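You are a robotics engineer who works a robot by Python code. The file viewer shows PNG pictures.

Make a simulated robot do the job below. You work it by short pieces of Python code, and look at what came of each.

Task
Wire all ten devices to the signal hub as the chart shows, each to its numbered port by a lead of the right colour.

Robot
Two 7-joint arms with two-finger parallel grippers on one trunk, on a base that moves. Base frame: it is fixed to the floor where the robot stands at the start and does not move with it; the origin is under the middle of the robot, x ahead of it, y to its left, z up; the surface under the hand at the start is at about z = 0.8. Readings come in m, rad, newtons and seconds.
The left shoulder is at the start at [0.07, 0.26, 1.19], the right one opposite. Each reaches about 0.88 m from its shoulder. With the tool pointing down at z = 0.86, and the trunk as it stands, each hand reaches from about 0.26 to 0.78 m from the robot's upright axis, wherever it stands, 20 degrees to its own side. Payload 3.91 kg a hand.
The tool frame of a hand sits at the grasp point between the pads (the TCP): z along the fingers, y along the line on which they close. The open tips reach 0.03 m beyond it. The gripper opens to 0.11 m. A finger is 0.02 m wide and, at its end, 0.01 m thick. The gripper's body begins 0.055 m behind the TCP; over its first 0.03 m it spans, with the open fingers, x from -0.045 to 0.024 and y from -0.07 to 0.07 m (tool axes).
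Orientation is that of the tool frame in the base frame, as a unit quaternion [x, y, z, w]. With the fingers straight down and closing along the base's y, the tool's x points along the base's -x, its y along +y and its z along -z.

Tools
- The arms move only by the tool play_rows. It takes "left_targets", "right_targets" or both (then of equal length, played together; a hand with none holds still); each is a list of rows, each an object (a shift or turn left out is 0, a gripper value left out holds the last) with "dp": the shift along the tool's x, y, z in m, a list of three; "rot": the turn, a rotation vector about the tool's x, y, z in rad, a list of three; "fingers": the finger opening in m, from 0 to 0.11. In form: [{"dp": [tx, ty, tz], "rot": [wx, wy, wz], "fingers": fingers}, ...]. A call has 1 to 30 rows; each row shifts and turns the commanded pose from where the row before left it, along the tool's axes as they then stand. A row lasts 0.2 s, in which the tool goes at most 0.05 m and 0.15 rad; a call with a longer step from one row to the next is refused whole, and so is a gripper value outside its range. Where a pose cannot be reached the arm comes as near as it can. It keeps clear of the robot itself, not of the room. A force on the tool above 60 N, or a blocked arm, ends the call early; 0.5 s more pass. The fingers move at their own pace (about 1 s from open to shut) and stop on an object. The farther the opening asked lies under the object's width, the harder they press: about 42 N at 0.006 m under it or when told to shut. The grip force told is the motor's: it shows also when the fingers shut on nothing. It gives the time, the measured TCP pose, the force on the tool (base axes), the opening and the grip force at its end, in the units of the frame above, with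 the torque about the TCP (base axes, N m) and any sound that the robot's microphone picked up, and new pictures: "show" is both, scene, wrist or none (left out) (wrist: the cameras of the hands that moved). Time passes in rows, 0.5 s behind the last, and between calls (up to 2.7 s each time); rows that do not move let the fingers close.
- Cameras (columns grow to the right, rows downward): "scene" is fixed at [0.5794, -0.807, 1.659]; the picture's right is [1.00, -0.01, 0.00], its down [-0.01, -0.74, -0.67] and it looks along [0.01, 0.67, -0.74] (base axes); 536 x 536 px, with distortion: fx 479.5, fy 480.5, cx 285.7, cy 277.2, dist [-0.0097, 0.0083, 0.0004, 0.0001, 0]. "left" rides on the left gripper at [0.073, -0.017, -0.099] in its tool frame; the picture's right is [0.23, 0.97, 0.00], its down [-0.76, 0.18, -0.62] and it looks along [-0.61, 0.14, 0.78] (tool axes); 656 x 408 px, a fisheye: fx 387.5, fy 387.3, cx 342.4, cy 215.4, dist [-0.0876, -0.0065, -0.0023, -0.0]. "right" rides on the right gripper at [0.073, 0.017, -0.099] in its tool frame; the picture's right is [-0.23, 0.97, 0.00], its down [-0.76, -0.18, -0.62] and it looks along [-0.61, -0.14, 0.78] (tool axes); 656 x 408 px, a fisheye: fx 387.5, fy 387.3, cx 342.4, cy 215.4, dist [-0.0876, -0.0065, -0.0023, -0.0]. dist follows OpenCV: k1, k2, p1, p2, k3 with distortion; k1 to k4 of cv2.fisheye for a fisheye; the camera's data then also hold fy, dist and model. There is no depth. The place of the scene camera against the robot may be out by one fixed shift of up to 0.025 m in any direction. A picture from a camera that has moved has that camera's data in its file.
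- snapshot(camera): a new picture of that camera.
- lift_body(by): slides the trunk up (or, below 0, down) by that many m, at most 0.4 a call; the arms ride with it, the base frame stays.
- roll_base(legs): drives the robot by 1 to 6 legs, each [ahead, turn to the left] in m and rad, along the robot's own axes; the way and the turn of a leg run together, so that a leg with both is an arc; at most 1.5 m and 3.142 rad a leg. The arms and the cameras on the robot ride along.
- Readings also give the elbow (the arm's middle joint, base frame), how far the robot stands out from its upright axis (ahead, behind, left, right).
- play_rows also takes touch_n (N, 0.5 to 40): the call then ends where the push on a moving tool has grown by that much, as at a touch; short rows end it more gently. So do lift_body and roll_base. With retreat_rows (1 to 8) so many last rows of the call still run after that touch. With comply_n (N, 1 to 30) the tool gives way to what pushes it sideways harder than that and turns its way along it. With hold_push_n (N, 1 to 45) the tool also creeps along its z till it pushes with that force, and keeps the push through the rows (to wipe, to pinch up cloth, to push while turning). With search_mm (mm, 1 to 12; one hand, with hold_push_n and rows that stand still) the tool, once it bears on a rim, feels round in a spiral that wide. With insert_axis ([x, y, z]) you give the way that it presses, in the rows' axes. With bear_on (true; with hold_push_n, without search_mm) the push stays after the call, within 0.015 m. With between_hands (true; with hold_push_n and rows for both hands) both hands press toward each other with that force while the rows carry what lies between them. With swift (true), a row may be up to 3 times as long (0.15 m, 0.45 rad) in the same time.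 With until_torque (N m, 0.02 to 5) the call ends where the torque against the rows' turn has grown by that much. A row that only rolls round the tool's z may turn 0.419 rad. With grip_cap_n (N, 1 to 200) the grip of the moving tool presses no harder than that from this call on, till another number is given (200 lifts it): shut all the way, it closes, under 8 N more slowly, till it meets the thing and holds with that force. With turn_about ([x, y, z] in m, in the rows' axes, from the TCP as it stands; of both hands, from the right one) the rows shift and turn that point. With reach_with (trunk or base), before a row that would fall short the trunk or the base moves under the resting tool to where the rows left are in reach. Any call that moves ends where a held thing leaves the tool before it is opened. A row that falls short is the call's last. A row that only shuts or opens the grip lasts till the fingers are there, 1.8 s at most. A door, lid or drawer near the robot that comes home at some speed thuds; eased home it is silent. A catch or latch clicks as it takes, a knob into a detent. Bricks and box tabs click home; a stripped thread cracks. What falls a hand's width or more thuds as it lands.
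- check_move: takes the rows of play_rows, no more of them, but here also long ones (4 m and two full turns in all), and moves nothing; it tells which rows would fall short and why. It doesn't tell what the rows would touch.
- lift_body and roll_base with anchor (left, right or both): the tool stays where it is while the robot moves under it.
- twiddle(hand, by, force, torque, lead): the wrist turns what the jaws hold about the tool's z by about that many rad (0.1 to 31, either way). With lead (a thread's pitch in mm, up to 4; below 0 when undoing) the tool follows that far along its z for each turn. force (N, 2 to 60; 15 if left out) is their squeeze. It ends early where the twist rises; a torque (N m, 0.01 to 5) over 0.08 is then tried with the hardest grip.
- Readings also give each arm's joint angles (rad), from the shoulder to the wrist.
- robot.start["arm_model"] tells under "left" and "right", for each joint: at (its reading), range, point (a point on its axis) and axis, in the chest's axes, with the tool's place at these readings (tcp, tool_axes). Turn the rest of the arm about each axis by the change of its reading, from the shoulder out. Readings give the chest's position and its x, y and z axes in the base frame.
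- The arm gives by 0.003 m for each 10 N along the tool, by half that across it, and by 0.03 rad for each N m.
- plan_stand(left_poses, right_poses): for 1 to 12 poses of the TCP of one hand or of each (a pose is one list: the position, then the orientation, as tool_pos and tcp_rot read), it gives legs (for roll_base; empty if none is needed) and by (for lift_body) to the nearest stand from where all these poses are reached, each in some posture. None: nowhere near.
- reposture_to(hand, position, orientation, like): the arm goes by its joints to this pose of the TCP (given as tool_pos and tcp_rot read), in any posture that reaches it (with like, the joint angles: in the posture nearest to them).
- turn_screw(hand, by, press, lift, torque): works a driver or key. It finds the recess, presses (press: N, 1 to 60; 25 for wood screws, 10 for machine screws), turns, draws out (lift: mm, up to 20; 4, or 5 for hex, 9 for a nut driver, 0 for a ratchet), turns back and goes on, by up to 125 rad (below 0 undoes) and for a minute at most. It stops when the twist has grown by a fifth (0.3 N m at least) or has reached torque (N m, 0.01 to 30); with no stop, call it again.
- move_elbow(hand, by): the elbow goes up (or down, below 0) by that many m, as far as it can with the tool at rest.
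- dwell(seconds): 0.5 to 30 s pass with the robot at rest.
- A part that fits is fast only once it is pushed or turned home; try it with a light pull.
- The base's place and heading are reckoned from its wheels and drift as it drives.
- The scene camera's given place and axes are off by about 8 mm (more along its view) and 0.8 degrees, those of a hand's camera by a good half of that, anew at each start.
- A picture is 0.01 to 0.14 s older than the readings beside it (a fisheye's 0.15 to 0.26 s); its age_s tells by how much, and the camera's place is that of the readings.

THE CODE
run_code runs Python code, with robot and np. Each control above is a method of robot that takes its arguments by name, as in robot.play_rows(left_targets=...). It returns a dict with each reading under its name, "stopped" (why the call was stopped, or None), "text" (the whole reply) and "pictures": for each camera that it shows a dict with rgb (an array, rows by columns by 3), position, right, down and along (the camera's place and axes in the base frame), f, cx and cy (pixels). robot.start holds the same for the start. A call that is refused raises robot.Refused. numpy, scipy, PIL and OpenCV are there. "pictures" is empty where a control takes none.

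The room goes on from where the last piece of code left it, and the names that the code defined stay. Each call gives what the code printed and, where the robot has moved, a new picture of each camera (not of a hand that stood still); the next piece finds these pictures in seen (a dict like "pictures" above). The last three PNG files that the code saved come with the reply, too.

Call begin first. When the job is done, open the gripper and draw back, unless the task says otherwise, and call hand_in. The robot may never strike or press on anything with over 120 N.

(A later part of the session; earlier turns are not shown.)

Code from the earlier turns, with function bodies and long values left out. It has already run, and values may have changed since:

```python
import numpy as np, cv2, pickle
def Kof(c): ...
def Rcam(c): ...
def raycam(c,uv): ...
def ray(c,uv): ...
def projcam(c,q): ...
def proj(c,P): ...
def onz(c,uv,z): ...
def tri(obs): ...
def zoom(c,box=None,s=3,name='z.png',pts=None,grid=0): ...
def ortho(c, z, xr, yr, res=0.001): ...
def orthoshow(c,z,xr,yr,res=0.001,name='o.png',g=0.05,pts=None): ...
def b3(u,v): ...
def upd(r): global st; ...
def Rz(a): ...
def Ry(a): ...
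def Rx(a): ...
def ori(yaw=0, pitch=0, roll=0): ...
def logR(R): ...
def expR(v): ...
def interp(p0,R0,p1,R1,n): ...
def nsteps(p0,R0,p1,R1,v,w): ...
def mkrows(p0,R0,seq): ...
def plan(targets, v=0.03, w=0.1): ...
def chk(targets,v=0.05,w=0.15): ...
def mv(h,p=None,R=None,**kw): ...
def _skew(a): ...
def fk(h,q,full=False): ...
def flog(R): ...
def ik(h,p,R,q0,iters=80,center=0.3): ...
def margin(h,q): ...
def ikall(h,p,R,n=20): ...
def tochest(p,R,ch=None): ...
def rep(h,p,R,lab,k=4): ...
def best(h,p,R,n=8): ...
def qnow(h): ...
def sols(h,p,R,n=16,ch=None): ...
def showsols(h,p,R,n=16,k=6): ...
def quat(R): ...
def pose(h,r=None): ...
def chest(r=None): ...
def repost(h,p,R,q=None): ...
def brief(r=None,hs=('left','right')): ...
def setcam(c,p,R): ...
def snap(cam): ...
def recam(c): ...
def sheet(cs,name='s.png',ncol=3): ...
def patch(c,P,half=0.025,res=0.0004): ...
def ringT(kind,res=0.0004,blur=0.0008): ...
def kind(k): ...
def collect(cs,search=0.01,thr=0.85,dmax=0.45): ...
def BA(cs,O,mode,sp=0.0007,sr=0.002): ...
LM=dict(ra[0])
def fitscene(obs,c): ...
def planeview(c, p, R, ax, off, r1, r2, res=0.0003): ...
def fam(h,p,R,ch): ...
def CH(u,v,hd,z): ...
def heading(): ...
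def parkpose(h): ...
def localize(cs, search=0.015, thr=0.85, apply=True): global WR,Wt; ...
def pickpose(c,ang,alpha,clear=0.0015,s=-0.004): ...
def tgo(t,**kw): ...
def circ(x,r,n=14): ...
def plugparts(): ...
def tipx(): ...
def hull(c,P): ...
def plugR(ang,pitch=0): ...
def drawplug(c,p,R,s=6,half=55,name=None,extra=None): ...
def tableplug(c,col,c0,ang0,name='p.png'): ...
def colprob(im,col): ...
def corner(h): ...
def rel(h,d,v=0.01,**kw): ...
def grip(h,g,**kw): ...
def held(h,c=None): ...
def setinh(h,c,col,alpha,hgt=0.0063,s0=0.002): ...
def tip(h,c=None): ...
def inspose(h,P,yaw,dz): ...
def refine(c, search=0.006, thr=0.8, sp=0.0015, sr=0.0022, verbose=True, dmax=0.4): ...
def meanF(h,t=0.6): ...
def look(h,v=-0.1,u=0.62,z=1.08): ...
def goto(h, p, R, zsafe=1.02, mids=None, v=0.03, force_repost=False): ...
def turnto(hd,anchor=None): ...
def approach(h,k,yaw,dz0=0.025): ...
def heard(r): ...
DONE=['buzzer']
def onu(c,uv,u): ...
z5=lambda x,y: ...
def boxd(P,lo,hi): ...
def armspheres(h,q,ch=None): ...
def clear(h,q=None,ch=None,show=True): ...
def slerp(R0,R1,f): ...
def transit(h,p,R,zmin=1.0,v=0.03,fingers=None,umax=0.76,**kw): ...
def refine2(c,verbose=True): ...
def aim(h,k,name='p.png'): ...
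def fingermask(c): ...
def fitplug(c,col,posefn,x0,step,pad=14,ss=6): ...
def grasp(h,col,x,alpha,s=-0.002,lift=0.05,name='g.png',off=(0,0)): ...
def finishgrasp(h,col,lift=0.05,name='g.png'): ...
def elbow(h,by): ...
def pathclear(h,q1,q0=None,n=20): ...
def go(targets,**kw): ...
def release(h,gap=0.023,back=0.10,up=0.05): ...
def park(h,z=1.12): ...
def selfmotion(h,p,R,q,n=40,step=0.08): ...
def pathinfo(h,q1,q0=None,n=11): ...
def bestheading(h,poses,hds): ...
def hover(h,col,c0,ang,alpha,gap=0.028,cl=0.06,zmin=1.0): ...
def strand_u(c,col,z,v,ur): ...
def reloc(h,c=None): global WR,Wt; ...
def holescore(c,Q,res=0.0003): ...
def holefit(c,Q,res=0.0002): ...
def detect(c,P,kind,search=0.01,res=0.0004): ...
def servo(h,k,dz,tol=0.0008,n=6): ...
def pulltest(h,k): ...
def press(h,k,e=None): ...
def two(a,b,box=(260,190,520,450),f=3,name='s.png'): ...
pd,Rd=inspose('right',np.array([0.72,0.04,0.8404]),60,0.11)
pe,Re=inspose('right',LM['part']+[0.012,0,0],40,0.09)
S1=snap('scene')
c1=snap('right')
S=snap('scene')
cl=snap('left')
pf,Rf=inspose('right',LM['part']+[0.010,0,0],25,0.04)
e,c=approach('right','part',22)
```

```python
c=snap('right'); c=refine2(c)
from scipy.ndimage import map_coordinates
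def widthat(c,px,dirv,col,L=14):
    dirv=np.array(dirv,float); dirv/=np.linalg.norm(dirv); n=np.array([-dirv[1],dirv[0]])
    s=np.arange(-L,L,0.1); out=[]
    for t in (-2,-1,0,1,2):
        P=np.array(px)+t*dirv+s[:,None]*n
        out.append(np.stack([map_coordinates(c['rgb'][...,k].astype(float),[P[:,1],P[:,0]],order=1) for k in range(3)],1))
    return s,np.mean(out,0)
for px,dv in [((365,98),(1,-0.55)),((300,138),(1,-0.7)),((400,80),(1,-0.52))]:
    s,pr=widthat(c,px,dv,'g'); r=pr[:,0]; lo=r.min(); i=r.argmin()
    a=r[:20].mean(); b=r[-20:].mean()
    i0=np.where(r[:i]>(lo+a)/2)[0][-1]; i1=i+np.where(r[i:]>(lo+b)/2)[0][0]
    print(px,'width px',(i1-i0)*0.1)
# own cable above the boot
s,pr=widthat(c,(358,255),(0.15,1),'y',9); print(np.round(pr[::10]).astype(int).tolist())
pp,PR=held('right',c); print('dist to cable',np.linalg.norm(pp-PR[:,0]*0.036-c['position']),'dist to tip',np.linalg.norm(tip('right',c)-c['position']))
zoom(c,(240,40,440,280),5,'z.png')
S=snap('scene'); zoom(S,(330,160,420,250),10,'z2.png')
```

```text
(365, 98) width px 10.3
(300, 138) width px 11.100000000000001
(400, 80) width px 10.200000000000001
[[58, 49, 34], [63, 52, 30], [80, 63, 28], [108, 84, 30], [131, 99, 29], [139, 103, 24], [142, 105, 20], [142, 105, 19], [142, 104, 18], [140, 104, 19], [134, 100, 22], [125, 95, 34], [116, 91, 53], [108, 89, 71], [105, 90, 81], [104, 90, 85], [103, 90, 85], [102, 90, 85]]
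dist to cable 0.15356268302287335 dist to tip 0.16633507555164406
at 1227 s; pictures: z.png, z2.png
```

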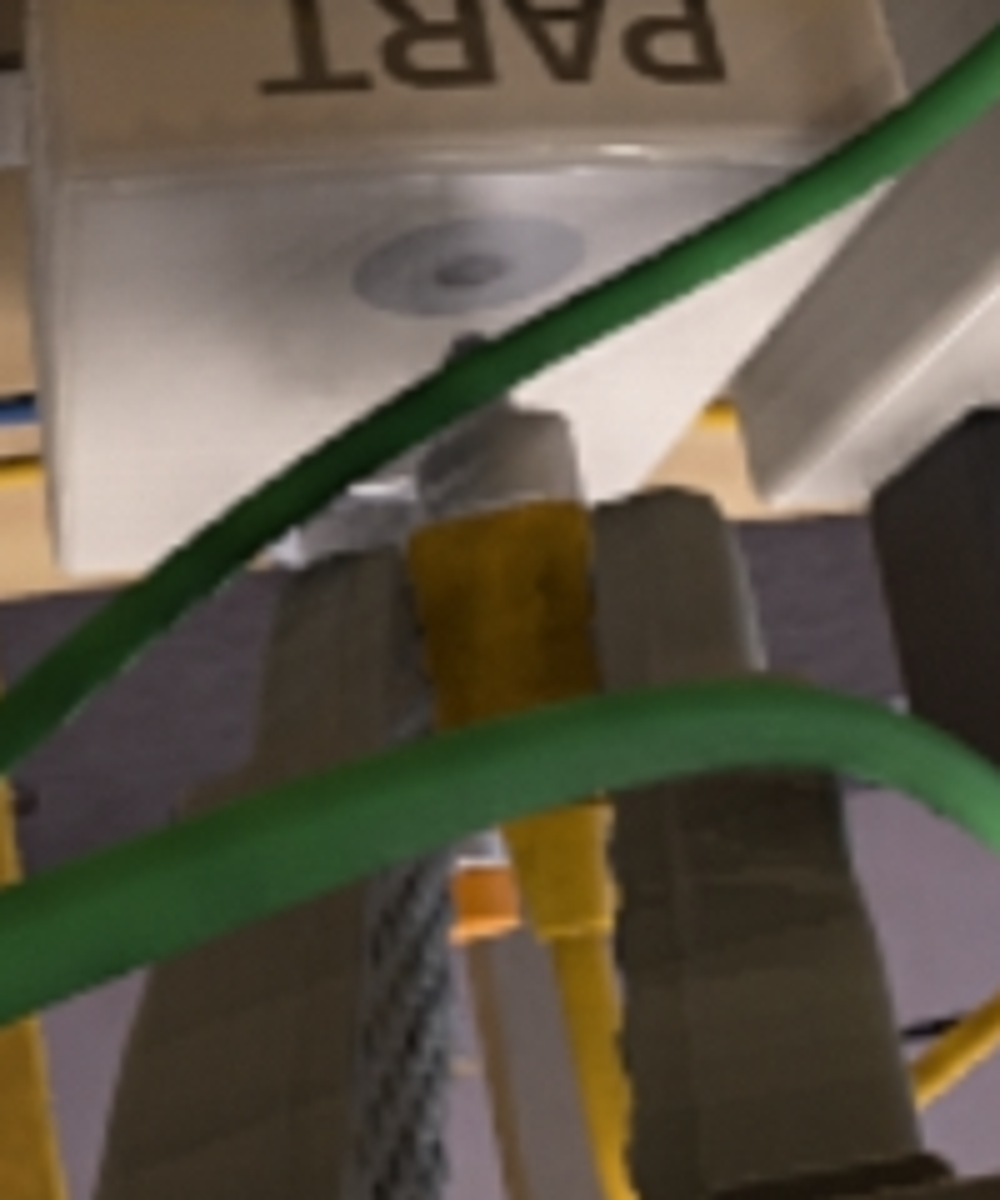

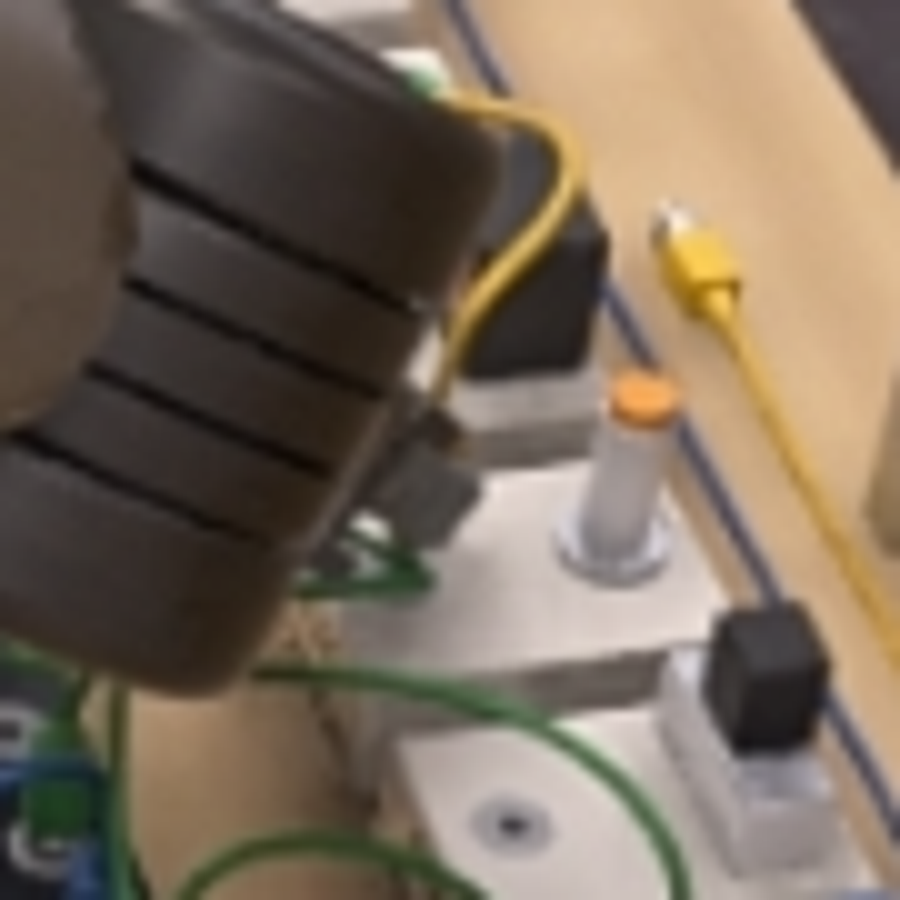

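```python
press('right','part',np.array([0,0.0003,0])); release('right')
```

```text
joint margin 0.88
  socket-tip [ 1.5 -0.5  2.8] rings ['air'] corr [ 0.3 -1.   0.9] px 0.02 tilt 0.6
touch F [-1.4  1.   1.5] []
no rings
NO RINGS
  socket-tip [ 2.1 -0.9  9.3] rings None corr [0. 0. 0.] px -1.00 tilt 0.7
push F [-4.4 -2.4 13. ] ['heard: snap'] None
pull F [ 1.   1.2 -5.2] rise 0.3 mm []
  socket-tip [ 2.1 -0.7  9.1] rings ['air'] corr [ 0.1 -0.   0.1] px 0.00 tilt 0.1
right p [ 0.7656 -0.0306  0.8786] F [1.  0.6 0.2] T [0.0, 0.03, -0.05] gap 0.0224 0.0 q [ 0.92  0.46 -1.7   1.23 -0.12 -0.83  1.85]
right p [ 0.7173 -0.0508  0.9999] F [ 0.2 -0.2  0.2] T [0.06, -0.04, -0.01] gap 0.0224 0.1 q [ 0.91  0.52 -1.08  1.61 -1.28 -0.99  2.35]
  clearance arm [('chart', 0.195), ('hub', 0.215), ('tops', 0.225)]
  clearance grip [('chart', 0.194), ('hub', 0.194), ('tops', 0.196)]
at 1247 s; pictures: scene, right, p.png, s.png
```

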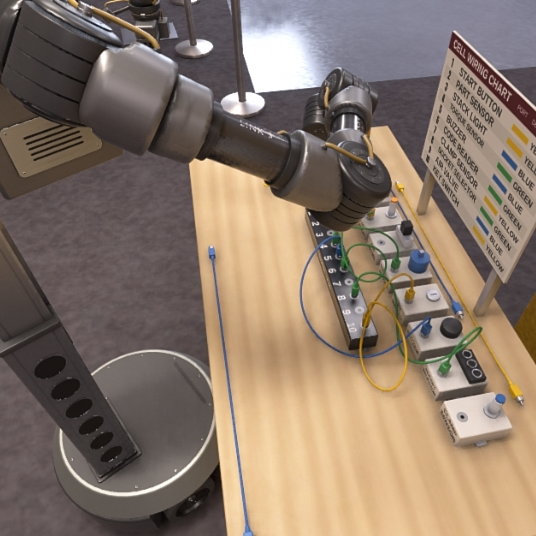

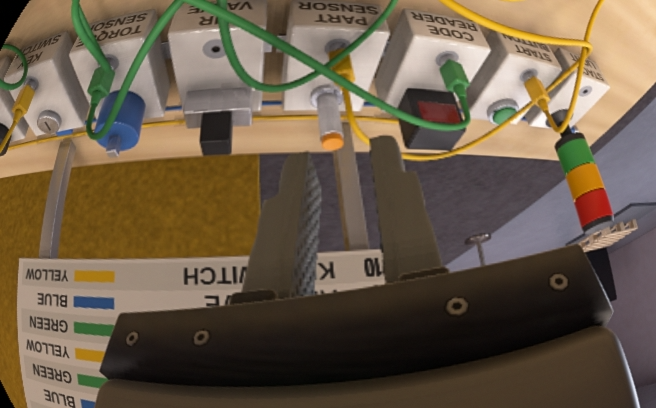

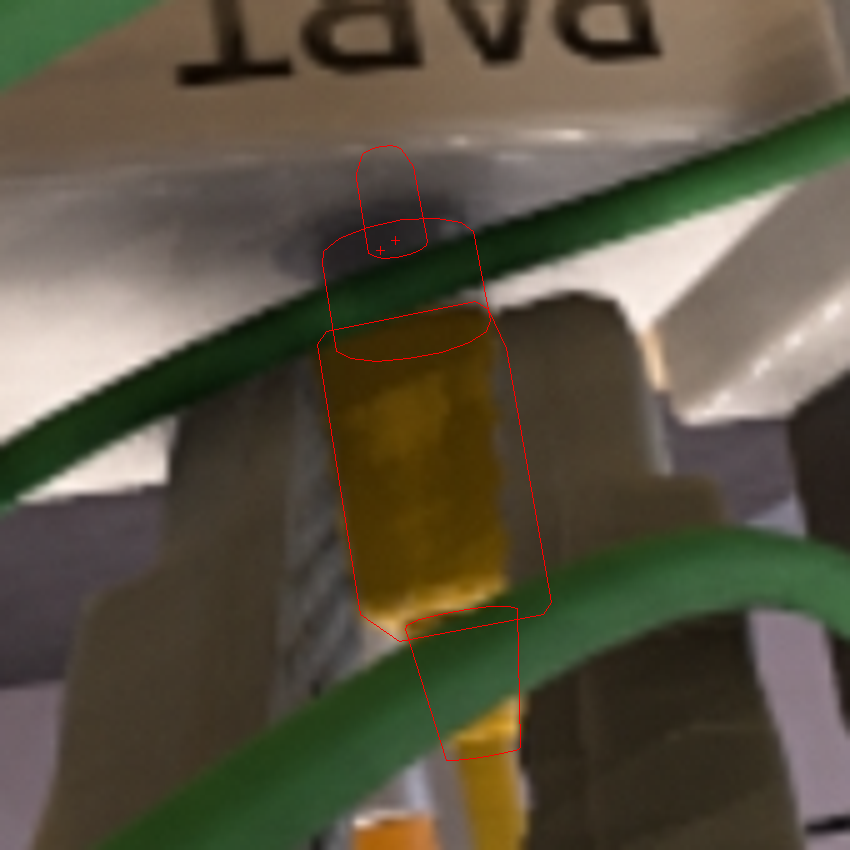

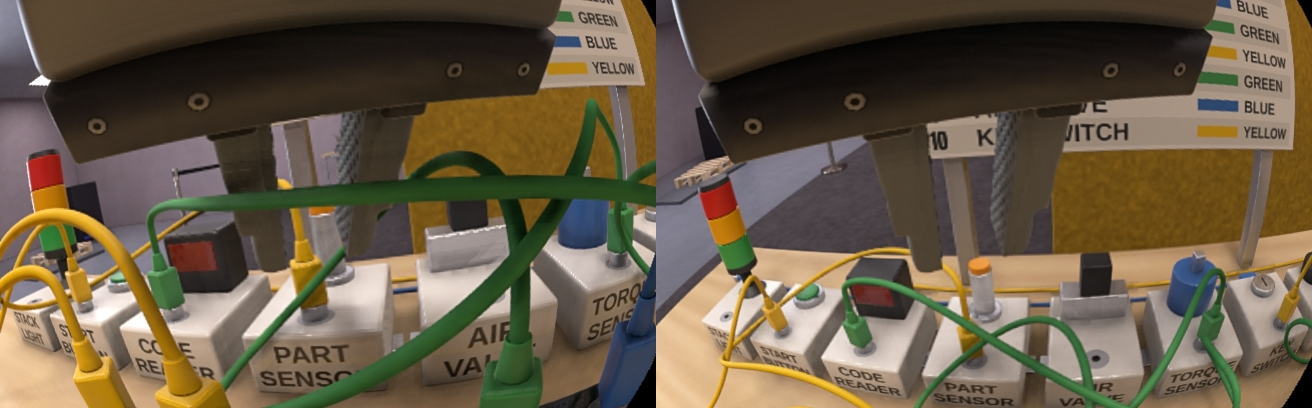

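```python
park('right')
S=snap('scene'); orthoshow(S,0.807,(0.3,1.05),(-0.8,0.5),0.0008,'o.png')
bestheading('right',[pickpose((0.387,-0.675),-90,45),pickpose((0.387,-0.675),-90,45,0.1),(np.array([0.72,-0.52,1.05]),ori(50,0)),inspose('right',LM['air'],20,0)],(10,20,28,35,45))
print(DONE)
```

```text
park path clearance [0.1945 0.1941] zmin 1.00
right p [ 0.6021 -0.2035  1.1192] F [ 0.2  0.2 -0.7] T [0.0, -0.01, -0.03] gap 0.0224 0.1 q [ 1.85  0.78 -2.11  2.21 -1.18 -0.04  2.33]
10 [('0.22', 'j2=0.81'), ('0.02', 'j2=0.85'), ('0.39', 'j2=0.84'), ('0.65', 'j2=0.25')]
20 [('0.33', 'j2=0.95'), ('0.05', 'j2=1.06'), ('0.36', 'j2=1.15'), ('0.89', 'j2=0.49')]
28 [('0.43', 'j2=1.08'), ('0.17', 'j2=1.20'), ('0.31', 'j2=1.40'), ('1.07', 'j2=0.67')]
35 [('0.59', 'j2=1.11'), ('0.38', 'j2=1.28'), ('0.31', 'j2=1.62'), ('0.98', 'j2=0.82')]
45 [('0.70', 'j2=1.11'), ('0.42', 'j2=1.30'), ('0.70', 'j2=1.87'), ('0.87', 'j2=1.02')]
['buzzer', 5, 'start', 1, 8, 'socket', 4, 'torque', 'key', 10, 6, 'code', 2, 'part']
at 1249 s; pictures: scene, right, o.png
```

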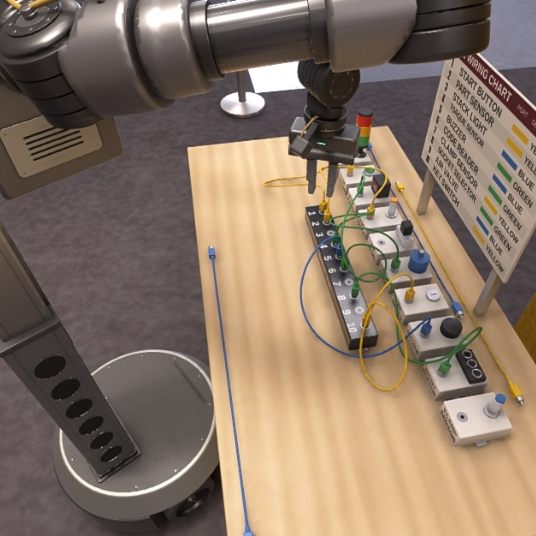

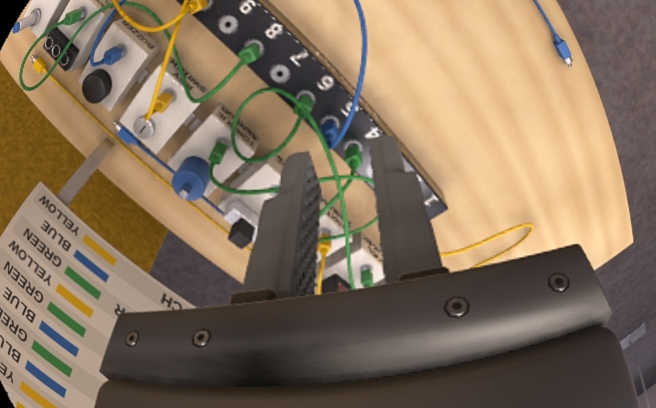

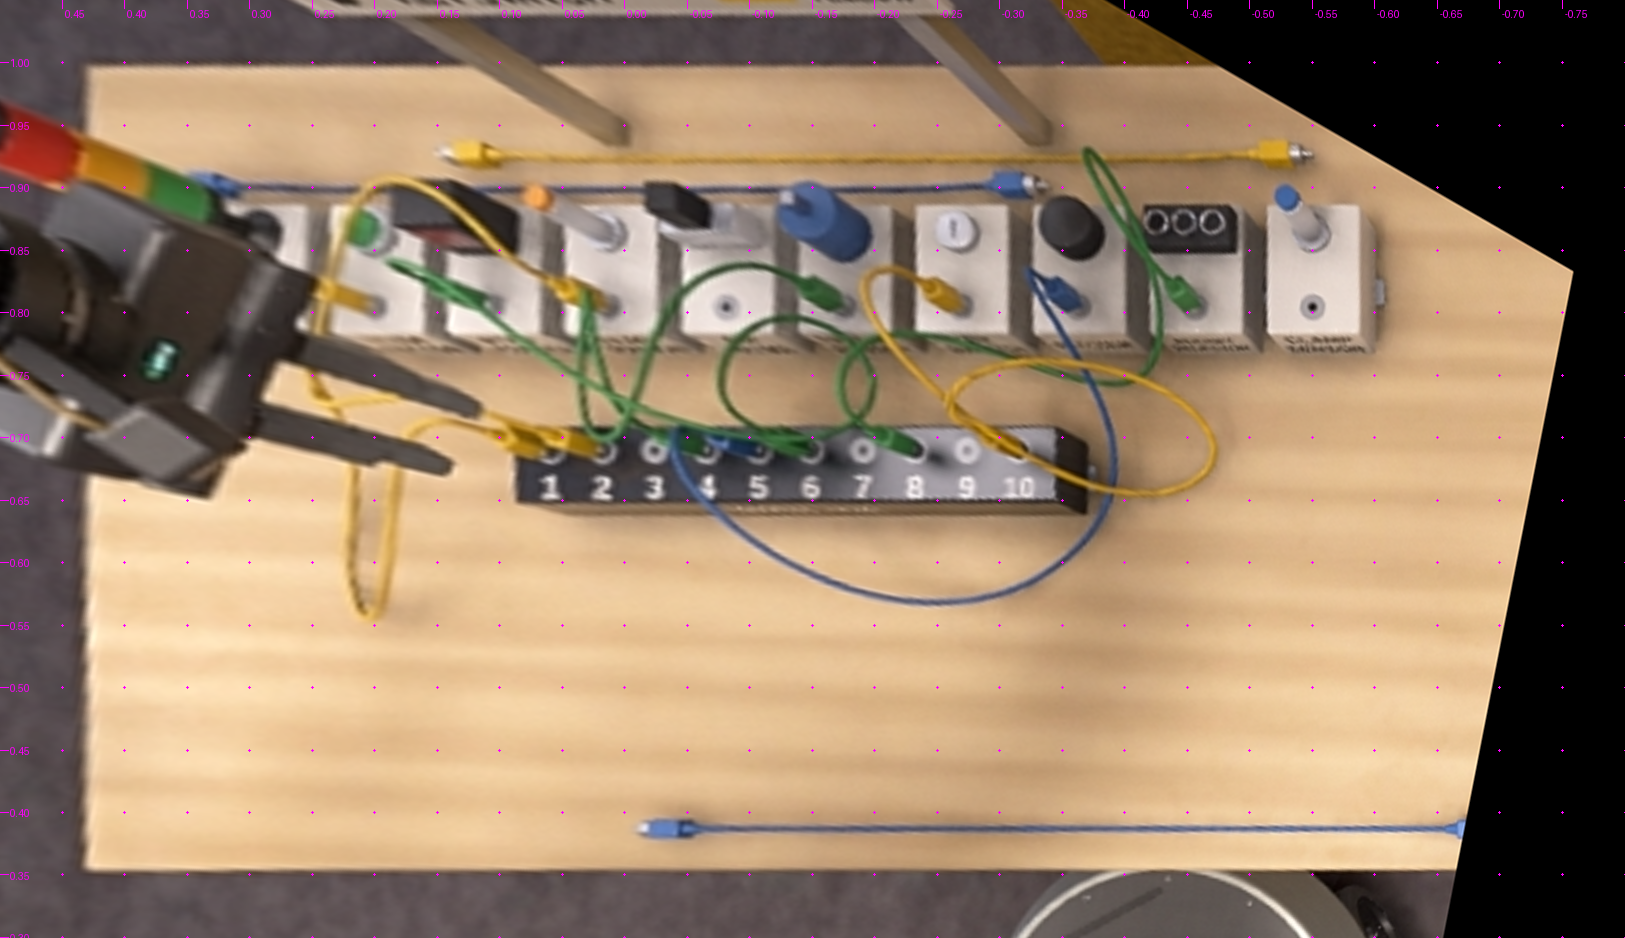

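```python
bestheading('left',[pickpose((0.43,-0.12),115,45),pickpose((0.43,-0.12),100,45),pickpose((0.42,-0.08),110,45),pickpose((0.42,-0.08),110,45,0.06),inspose('left',LM[9],-10,0)],(-30,-40,-50,-60,-70))
turnto(33); c=reloc('right')
x=hover('right','b',(0.387,-0.675),-90,45,cl=0.05)
c=snap('right'); zoom(c,None,2,'r.png')
```

```text
-30 [('0.15', 'j2=-0.10'), ('0.08', 'j2=-0.18'), ('0.16', 'j2=-0.03'), ('0.19', 'j2=0.00'), ('0.69', 'j2=0.35')]
-40 [('0.24', 'j2=0.12'), ('0.17', 'j2=0.02'), ('0.23', 'j2=0.17'), ('0.24', 'j2=0.21'), ('0.61', 'j2=0.54')]
-50 [('0.30', 'j2=0.34'), ('0.24', 'j2=0.22'), ('0.29', 'j2=0.37'), ('0.27', 'j2=0.42'), ('0.55', 'j2=0.73')]
-60 [('0.36', 'j2=0.54'), ('0.29', 'j2=0.41'), ('0.35', 'j2=0.56'), ('0.31', 'j2=0.62'), ('0.52', 'j2=0.89')]
-70 [('0.42', 'j2=0.73'), ('0.35', 'j2=0.60'), ('0.43', 'j2=0.73'), ('0.30', 'j2=0.82'), ('0.50', 'j2=1.05')]
heading 33.0 chest [ 0.0912 -0.1409  1.4118] None
reloc n=3 hand shift [0.4 1.8 0. ] yaw 0.11 px 0.06
margin 0.53 [ 0.3134  1.1016 -1.9278  1.6535 -0.9325 -0.9463  1.4045]
  clearance arm [('table', 0.068), ('hub', 0.213), ('devs', 0.289)]
  clearance grip [('table', 0.039), ('hub', 0.281), ('devs', 0.321)]
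right at [ 0.3878 -0.6554  0.8801] err 2.2 mm 0.1 deg F [0.1, 0.6, 0.5] q [ 0.51  1.16 -2.15  1.83 -1.01 -0.96  1.56]
  clearance arm [('table', 0.118), ('hub', 0.234), ('devs', 0.308)]
  clearance grip [('table', 0.088), ('hub', 0.292), ('devs', 0.327)]
plug [  0.3876  -0.675  -89.2847] cover 0.93
at 1260 s; pictures: scene, right, left, p.png, r.png
```

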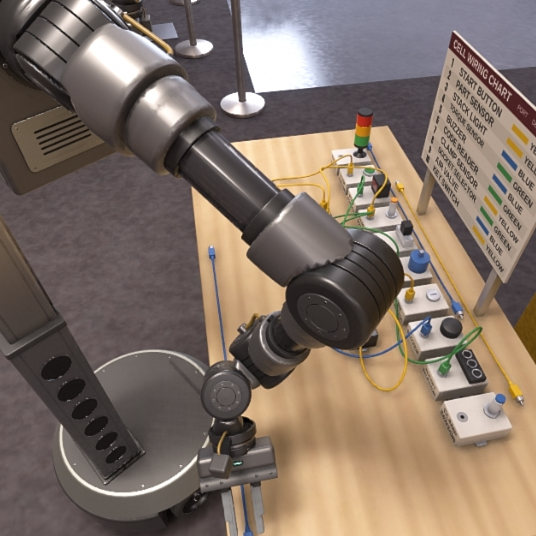

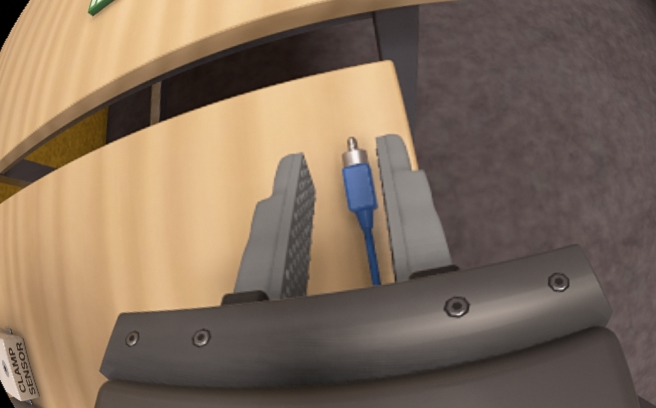

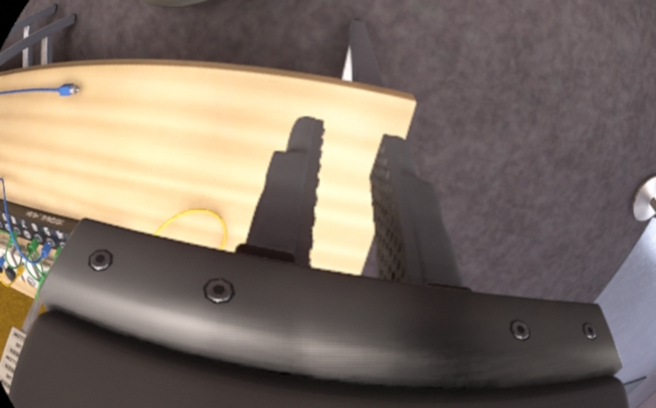

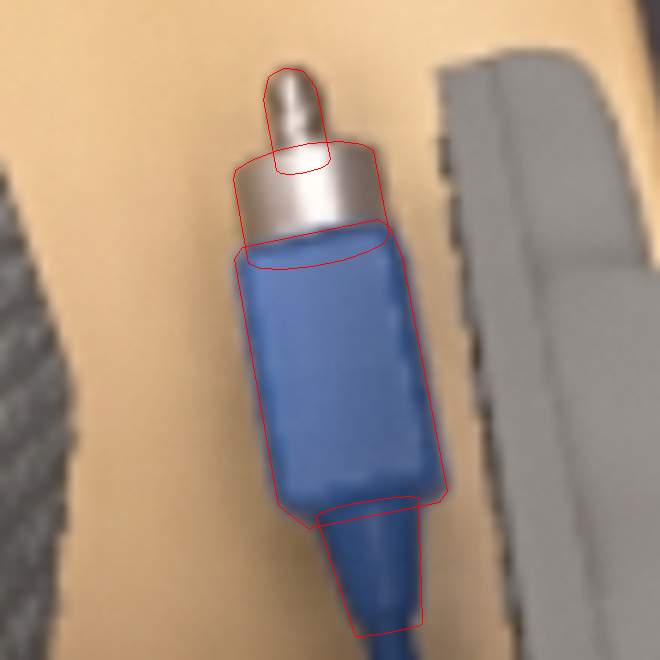

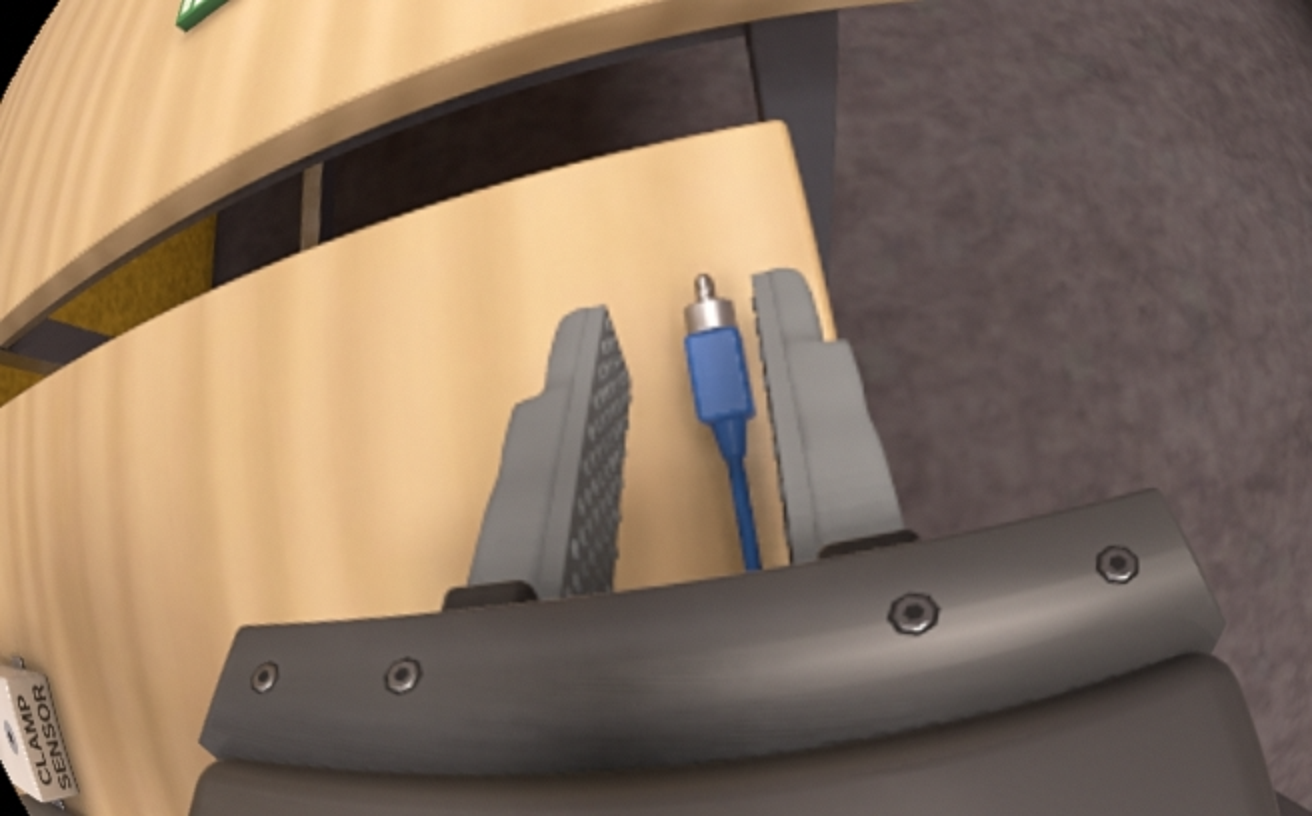

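```python
grasp('right','b',x,45,lift=0.04)
W=[((0.47,-0.65,0.93),ori(90,-30)),((0.66,-0.58,1.02),ori(85,-25)),((0.72,-0.52,1.07),ori(75,-15))]
for p,R in W:
    m,q=fam('right',np.array(p),R,chest()); print(m,q); clear('right',q)
print(chk({'right':W}))
```

```text
plug [  0.3876  -0.676  -88.9943] cover 0.93
plug [  0.3876  -0.6757 -89.4629] cover 0.94
touch True corner height -0.4 mm F [-0.8, -0.4, 0.2]
right p [ 0.387  -0.6579  0.8285] F [-0.7  0.   0.3] T [-0.01, -0.01, -0.01] gap 0.0138 42.0 q [ 0.44  1.06 -2.14  1.64 -0.88 -0.9   1.46]
in hand: s=3.7 mm cover 0.93
right p [ 0.3856 -0.6588  0.8682] F [0.1 0.2 0.2] T [0.0, -0.01, 0.02] gap 0.0138 41.5 q [ 0.47  1.15 -2.12  1.79 -0.97 -0.96  1.51]
0.565782323369588 [ 0.4526  1.5676 -1.811   1.9475 -0.6614 -0.7496  0.8988]
  clearance arm [('table', 0.185), ('scenecam', 0.222), ('hub', 0.298)]
  clearance grip [('table', 0.157), ('devs', 0.269), ('hub', 0.287)]
0.14253046208890585 [ 1.6006  1.5077 -2.1985  1.718  -1.3235 -0.3589  0.9263]
  clearance arm [('chart', 0.194), ('scenecam', 0.237), ('tops', 0.245)]
  clearance grip [('tops', 0.202), ('devs', 0.223), ('chart', 0.251)]
0.07534868446599363 [ 1.8668  1.4117 -2.265   1.5936 -1.3907 -0.1011  1.0194]
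  clearance arm [('chart', 0.145), ('scenecam', 0.251), ('tops', 0.267)]
  clearance grip [('chart', 0.18), ('tops', 0.233), ('postR', 0.268)]
every row is in reach
at 1269 s; pictures: scene, right, g.png
```

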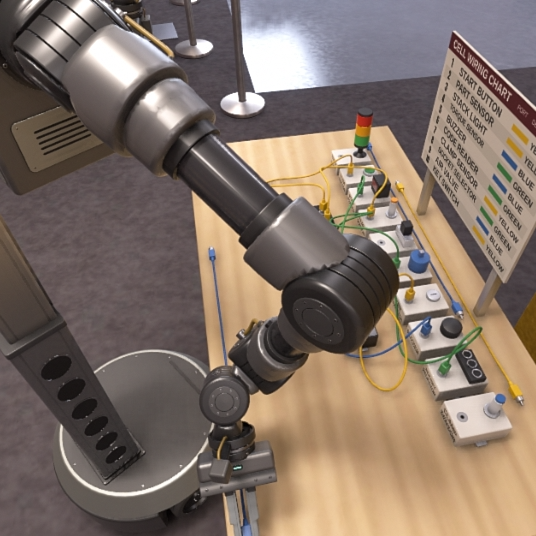

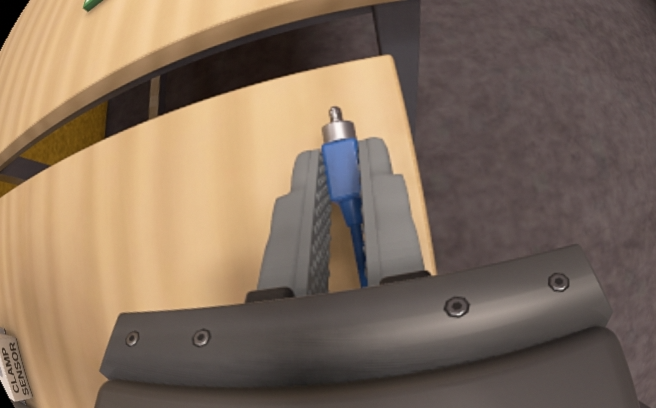

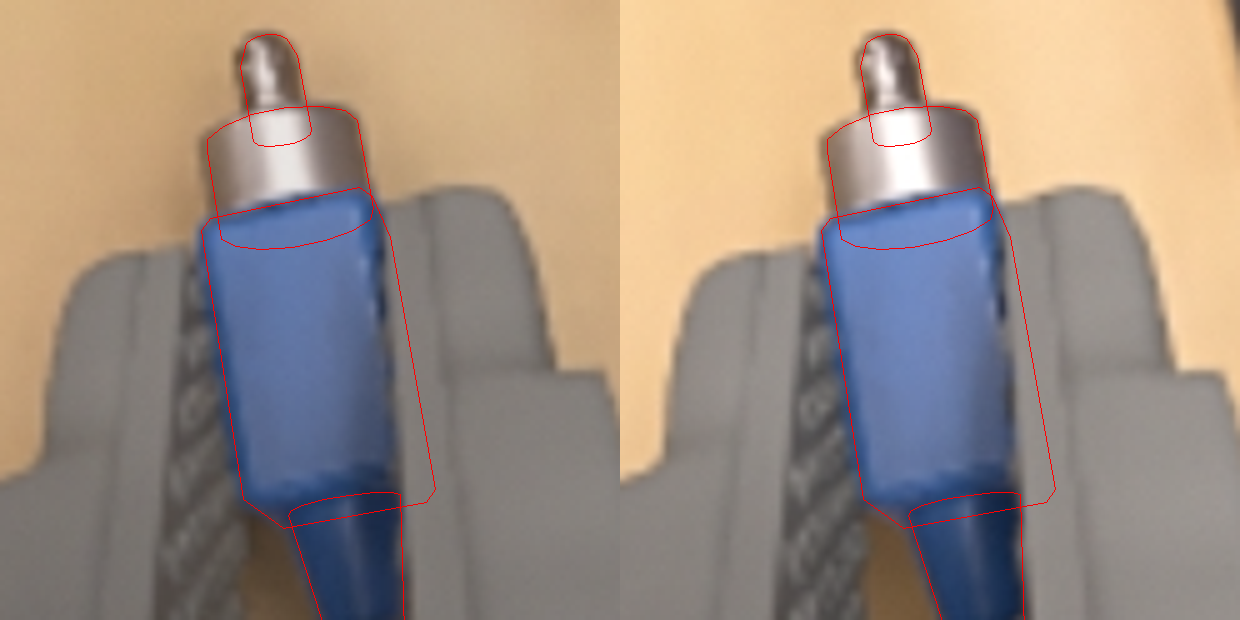

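```python
tgo({'right':[((0.46,-0.66,0.92),ori(85,-22))]},v=0.02,touch_n=3)
turnto(15,'right'); brief(hs=('right',))
W=[((0.60,-0.62,0.98),ori(70,0)),((0.72,-0.56,1.05),ori(55,10))]
for p,R in W:
    m,q=fam('right',np.array(p),R,chest()); print(m,q); clear('right',q)
print(chk({'right':W}))
tgo({'right':W},v=0.02,touch_n=3)
S=snap('scene'); orthoshow(S,0.807,(0.3,1.05),(-0.8,0.5),0.0008,'o.png')
```

```text
right at [ 0.461  -0.6596  0.9219] err 2.2 mm 0.3 deg F [-0.1, 0.3, 0.3] q [ 0.61  1.63 -2.05  1.9  -0.4  -0.57  0.78]
heading 15.7 chest [ 0.0899 -0.136   1.4137] None
right p [ 0.4677 -0.6542  0.9209] F [-0.8 -0.7 -0.6] T [-0.01, -0.03, -0.02] gap 0.0138 41.7 q [ 0.9   1.38 -1.82  1.85 -1.   -0.61  0.81]
0.446219238676667 [ 1.4742  1.3571 -2.1194  1.5957 -0.9284 -0.0352  0.8562]
  clearance arm [('scenecam', 0.175), ('table', 0.25), ('devs', 0.262)]
  clearance grip [('devs', 0.221), ('tops', 0.224), ('table', 0.233)]
0.48929910847760105 [ 1.6288  1.1823 -2.0763  1.3828 -0.9714  0.1806  1.1258]
  clearance arm [('scenecam', 0.187), ('chart', 0.253), ('tops', 0.257)]
  clearance grip [('tops', 0.226), ('chart', 0.242), ('devs', 0.26)]
every row is in reach
right at [ 0.7228 -0.5607  1.0483] err 3.3 mm 0.3 deg F [0.3, -0.2, -0.9] q [ 1.3   1.2  -1.53  1.32 -1.2   0.05  1.  ]
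at 1290 s; pictures: scene, right, left, o.png
```

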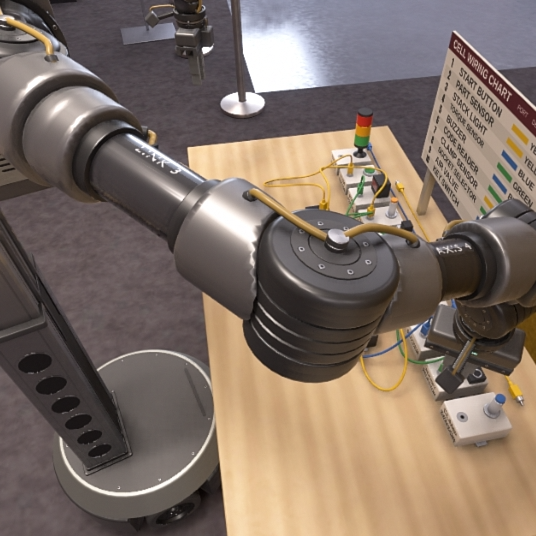

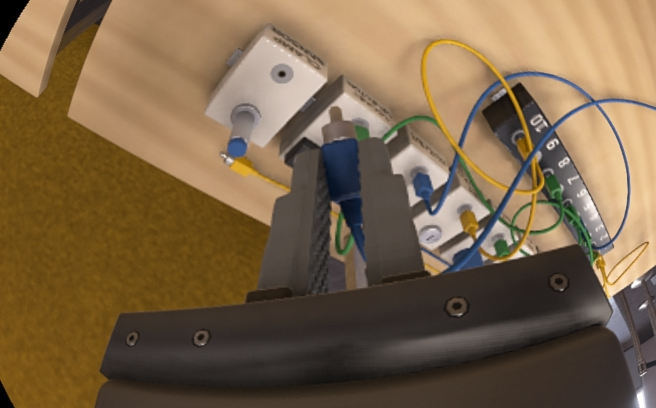

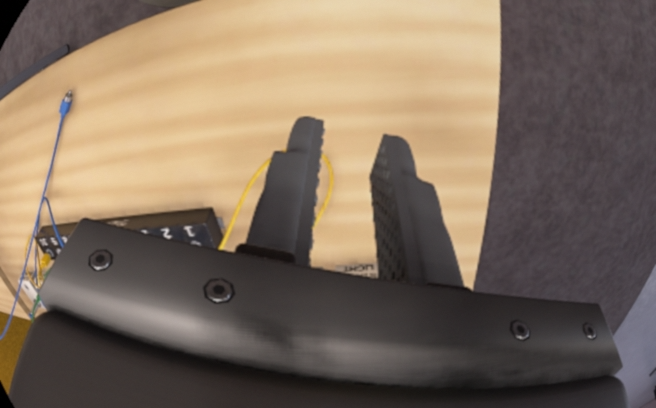

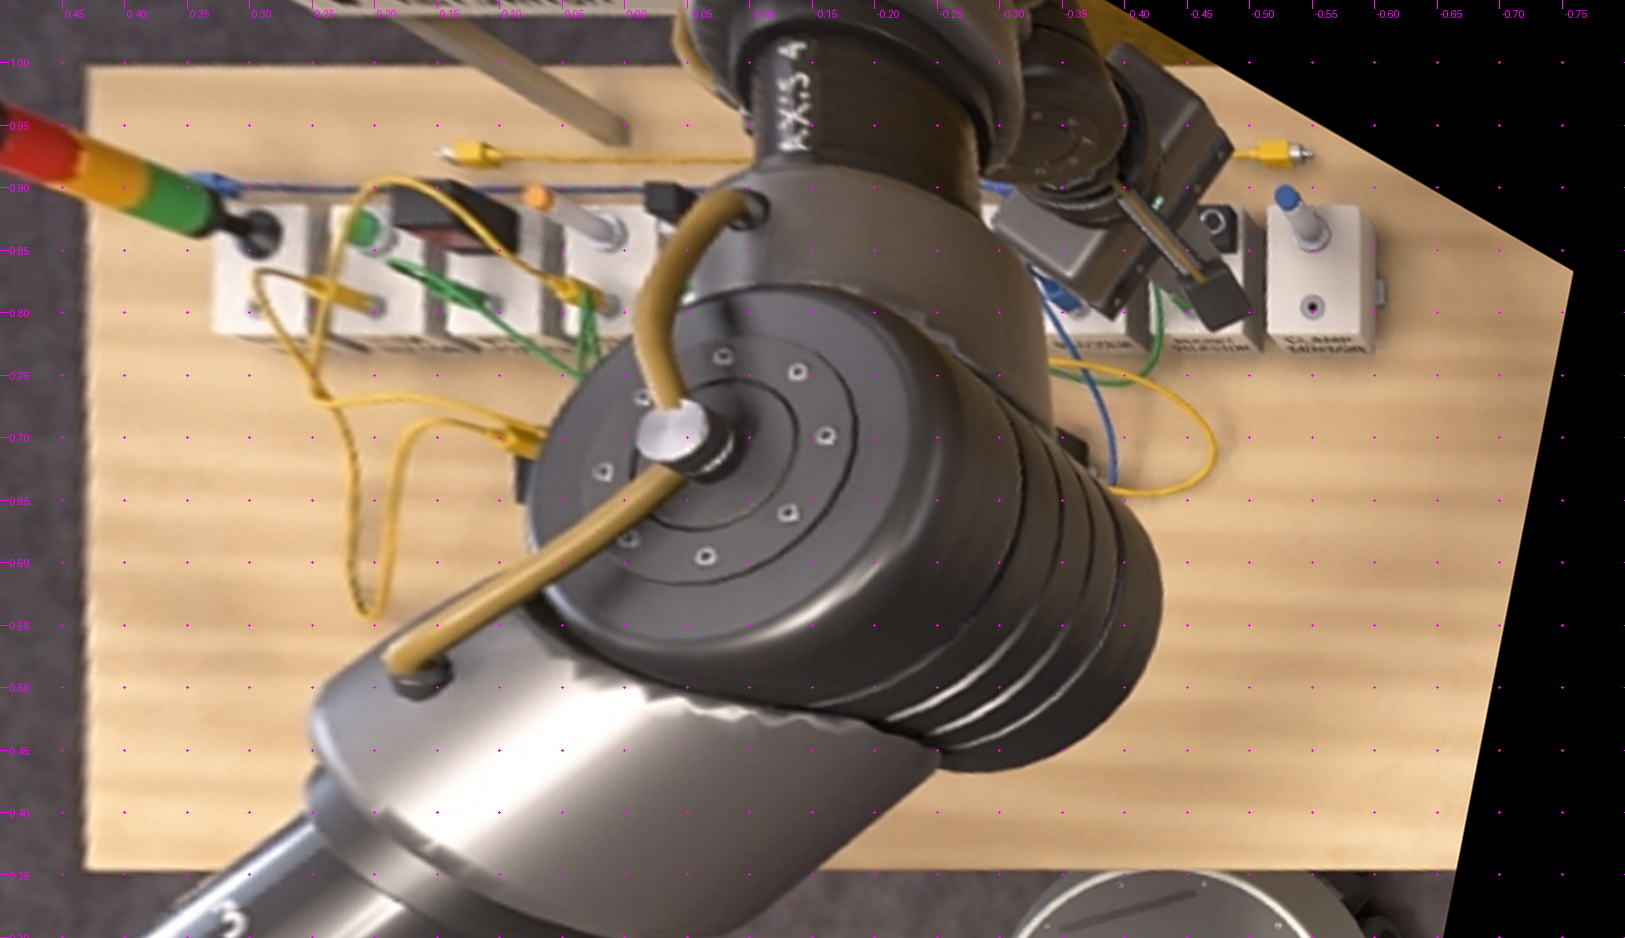

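```python
cl=snap('left'); print(onz(cl,[[67,103]],0.807))
W=[((0.70,-0.38,1.12),ori(45,25)),inspose('right',LM['air']+[-0.01,0.0,0],28,0.19)]
print(chk({'right':W}))
tgo({'right':W},v=0.02,touch_n=3); clear('right')
c1=snap('right'); S1=snap('scene'); l1=snap('left')
p,R=inspose('right',LM['air']+[0.012,0.0,0],22,0.10)
tgo({'right':[(p,R)]},v=0.015,touch_n=3); clear('right')
c=snap('right'); S=snap('scene'); cl=snap('left'); sheet([c1['rgb'][::-1,::-1],c['rgb'][::-1,::-1],l1,cl],'s2.png',2); two(S1,S,box=(200,130,460,390))
```

```text
[[ 0.425 -0.137  0.807]]
every row is in reach
right at [ 0.756  -0.1239  1.0804] err 4.0 mm 0.1 deg F [0.4, -0.1, -0.9] q [ 1.16  0.59 -1.41  1.72 -0.79 -0.85  2.  ]
  clearance arm [('chart', 0.2), ('tops', 0.268), ('hub', 0.28)]
  clearance grip [('chart', 0.163), ('hub', 0.234), ('tops', 0.236)]
right at [ 0.7824 -0.1206  0.9897] err 2.7 mm 0.2 deg F [-0.4, 0.3, -0.3] q [ 1.04  0.5  -1.52  1.45 -0.43 -0.83  1.8 ]
  clearance arm [('tops', 0.176), ('chart', 0.177), ('hub', 0.187)]
  clearance grip [('hub', 0.141), ('chart', 0.142), ('tops', 0.145)]
at 1313 s; pictures: scene, right, s2.png, s.png
```

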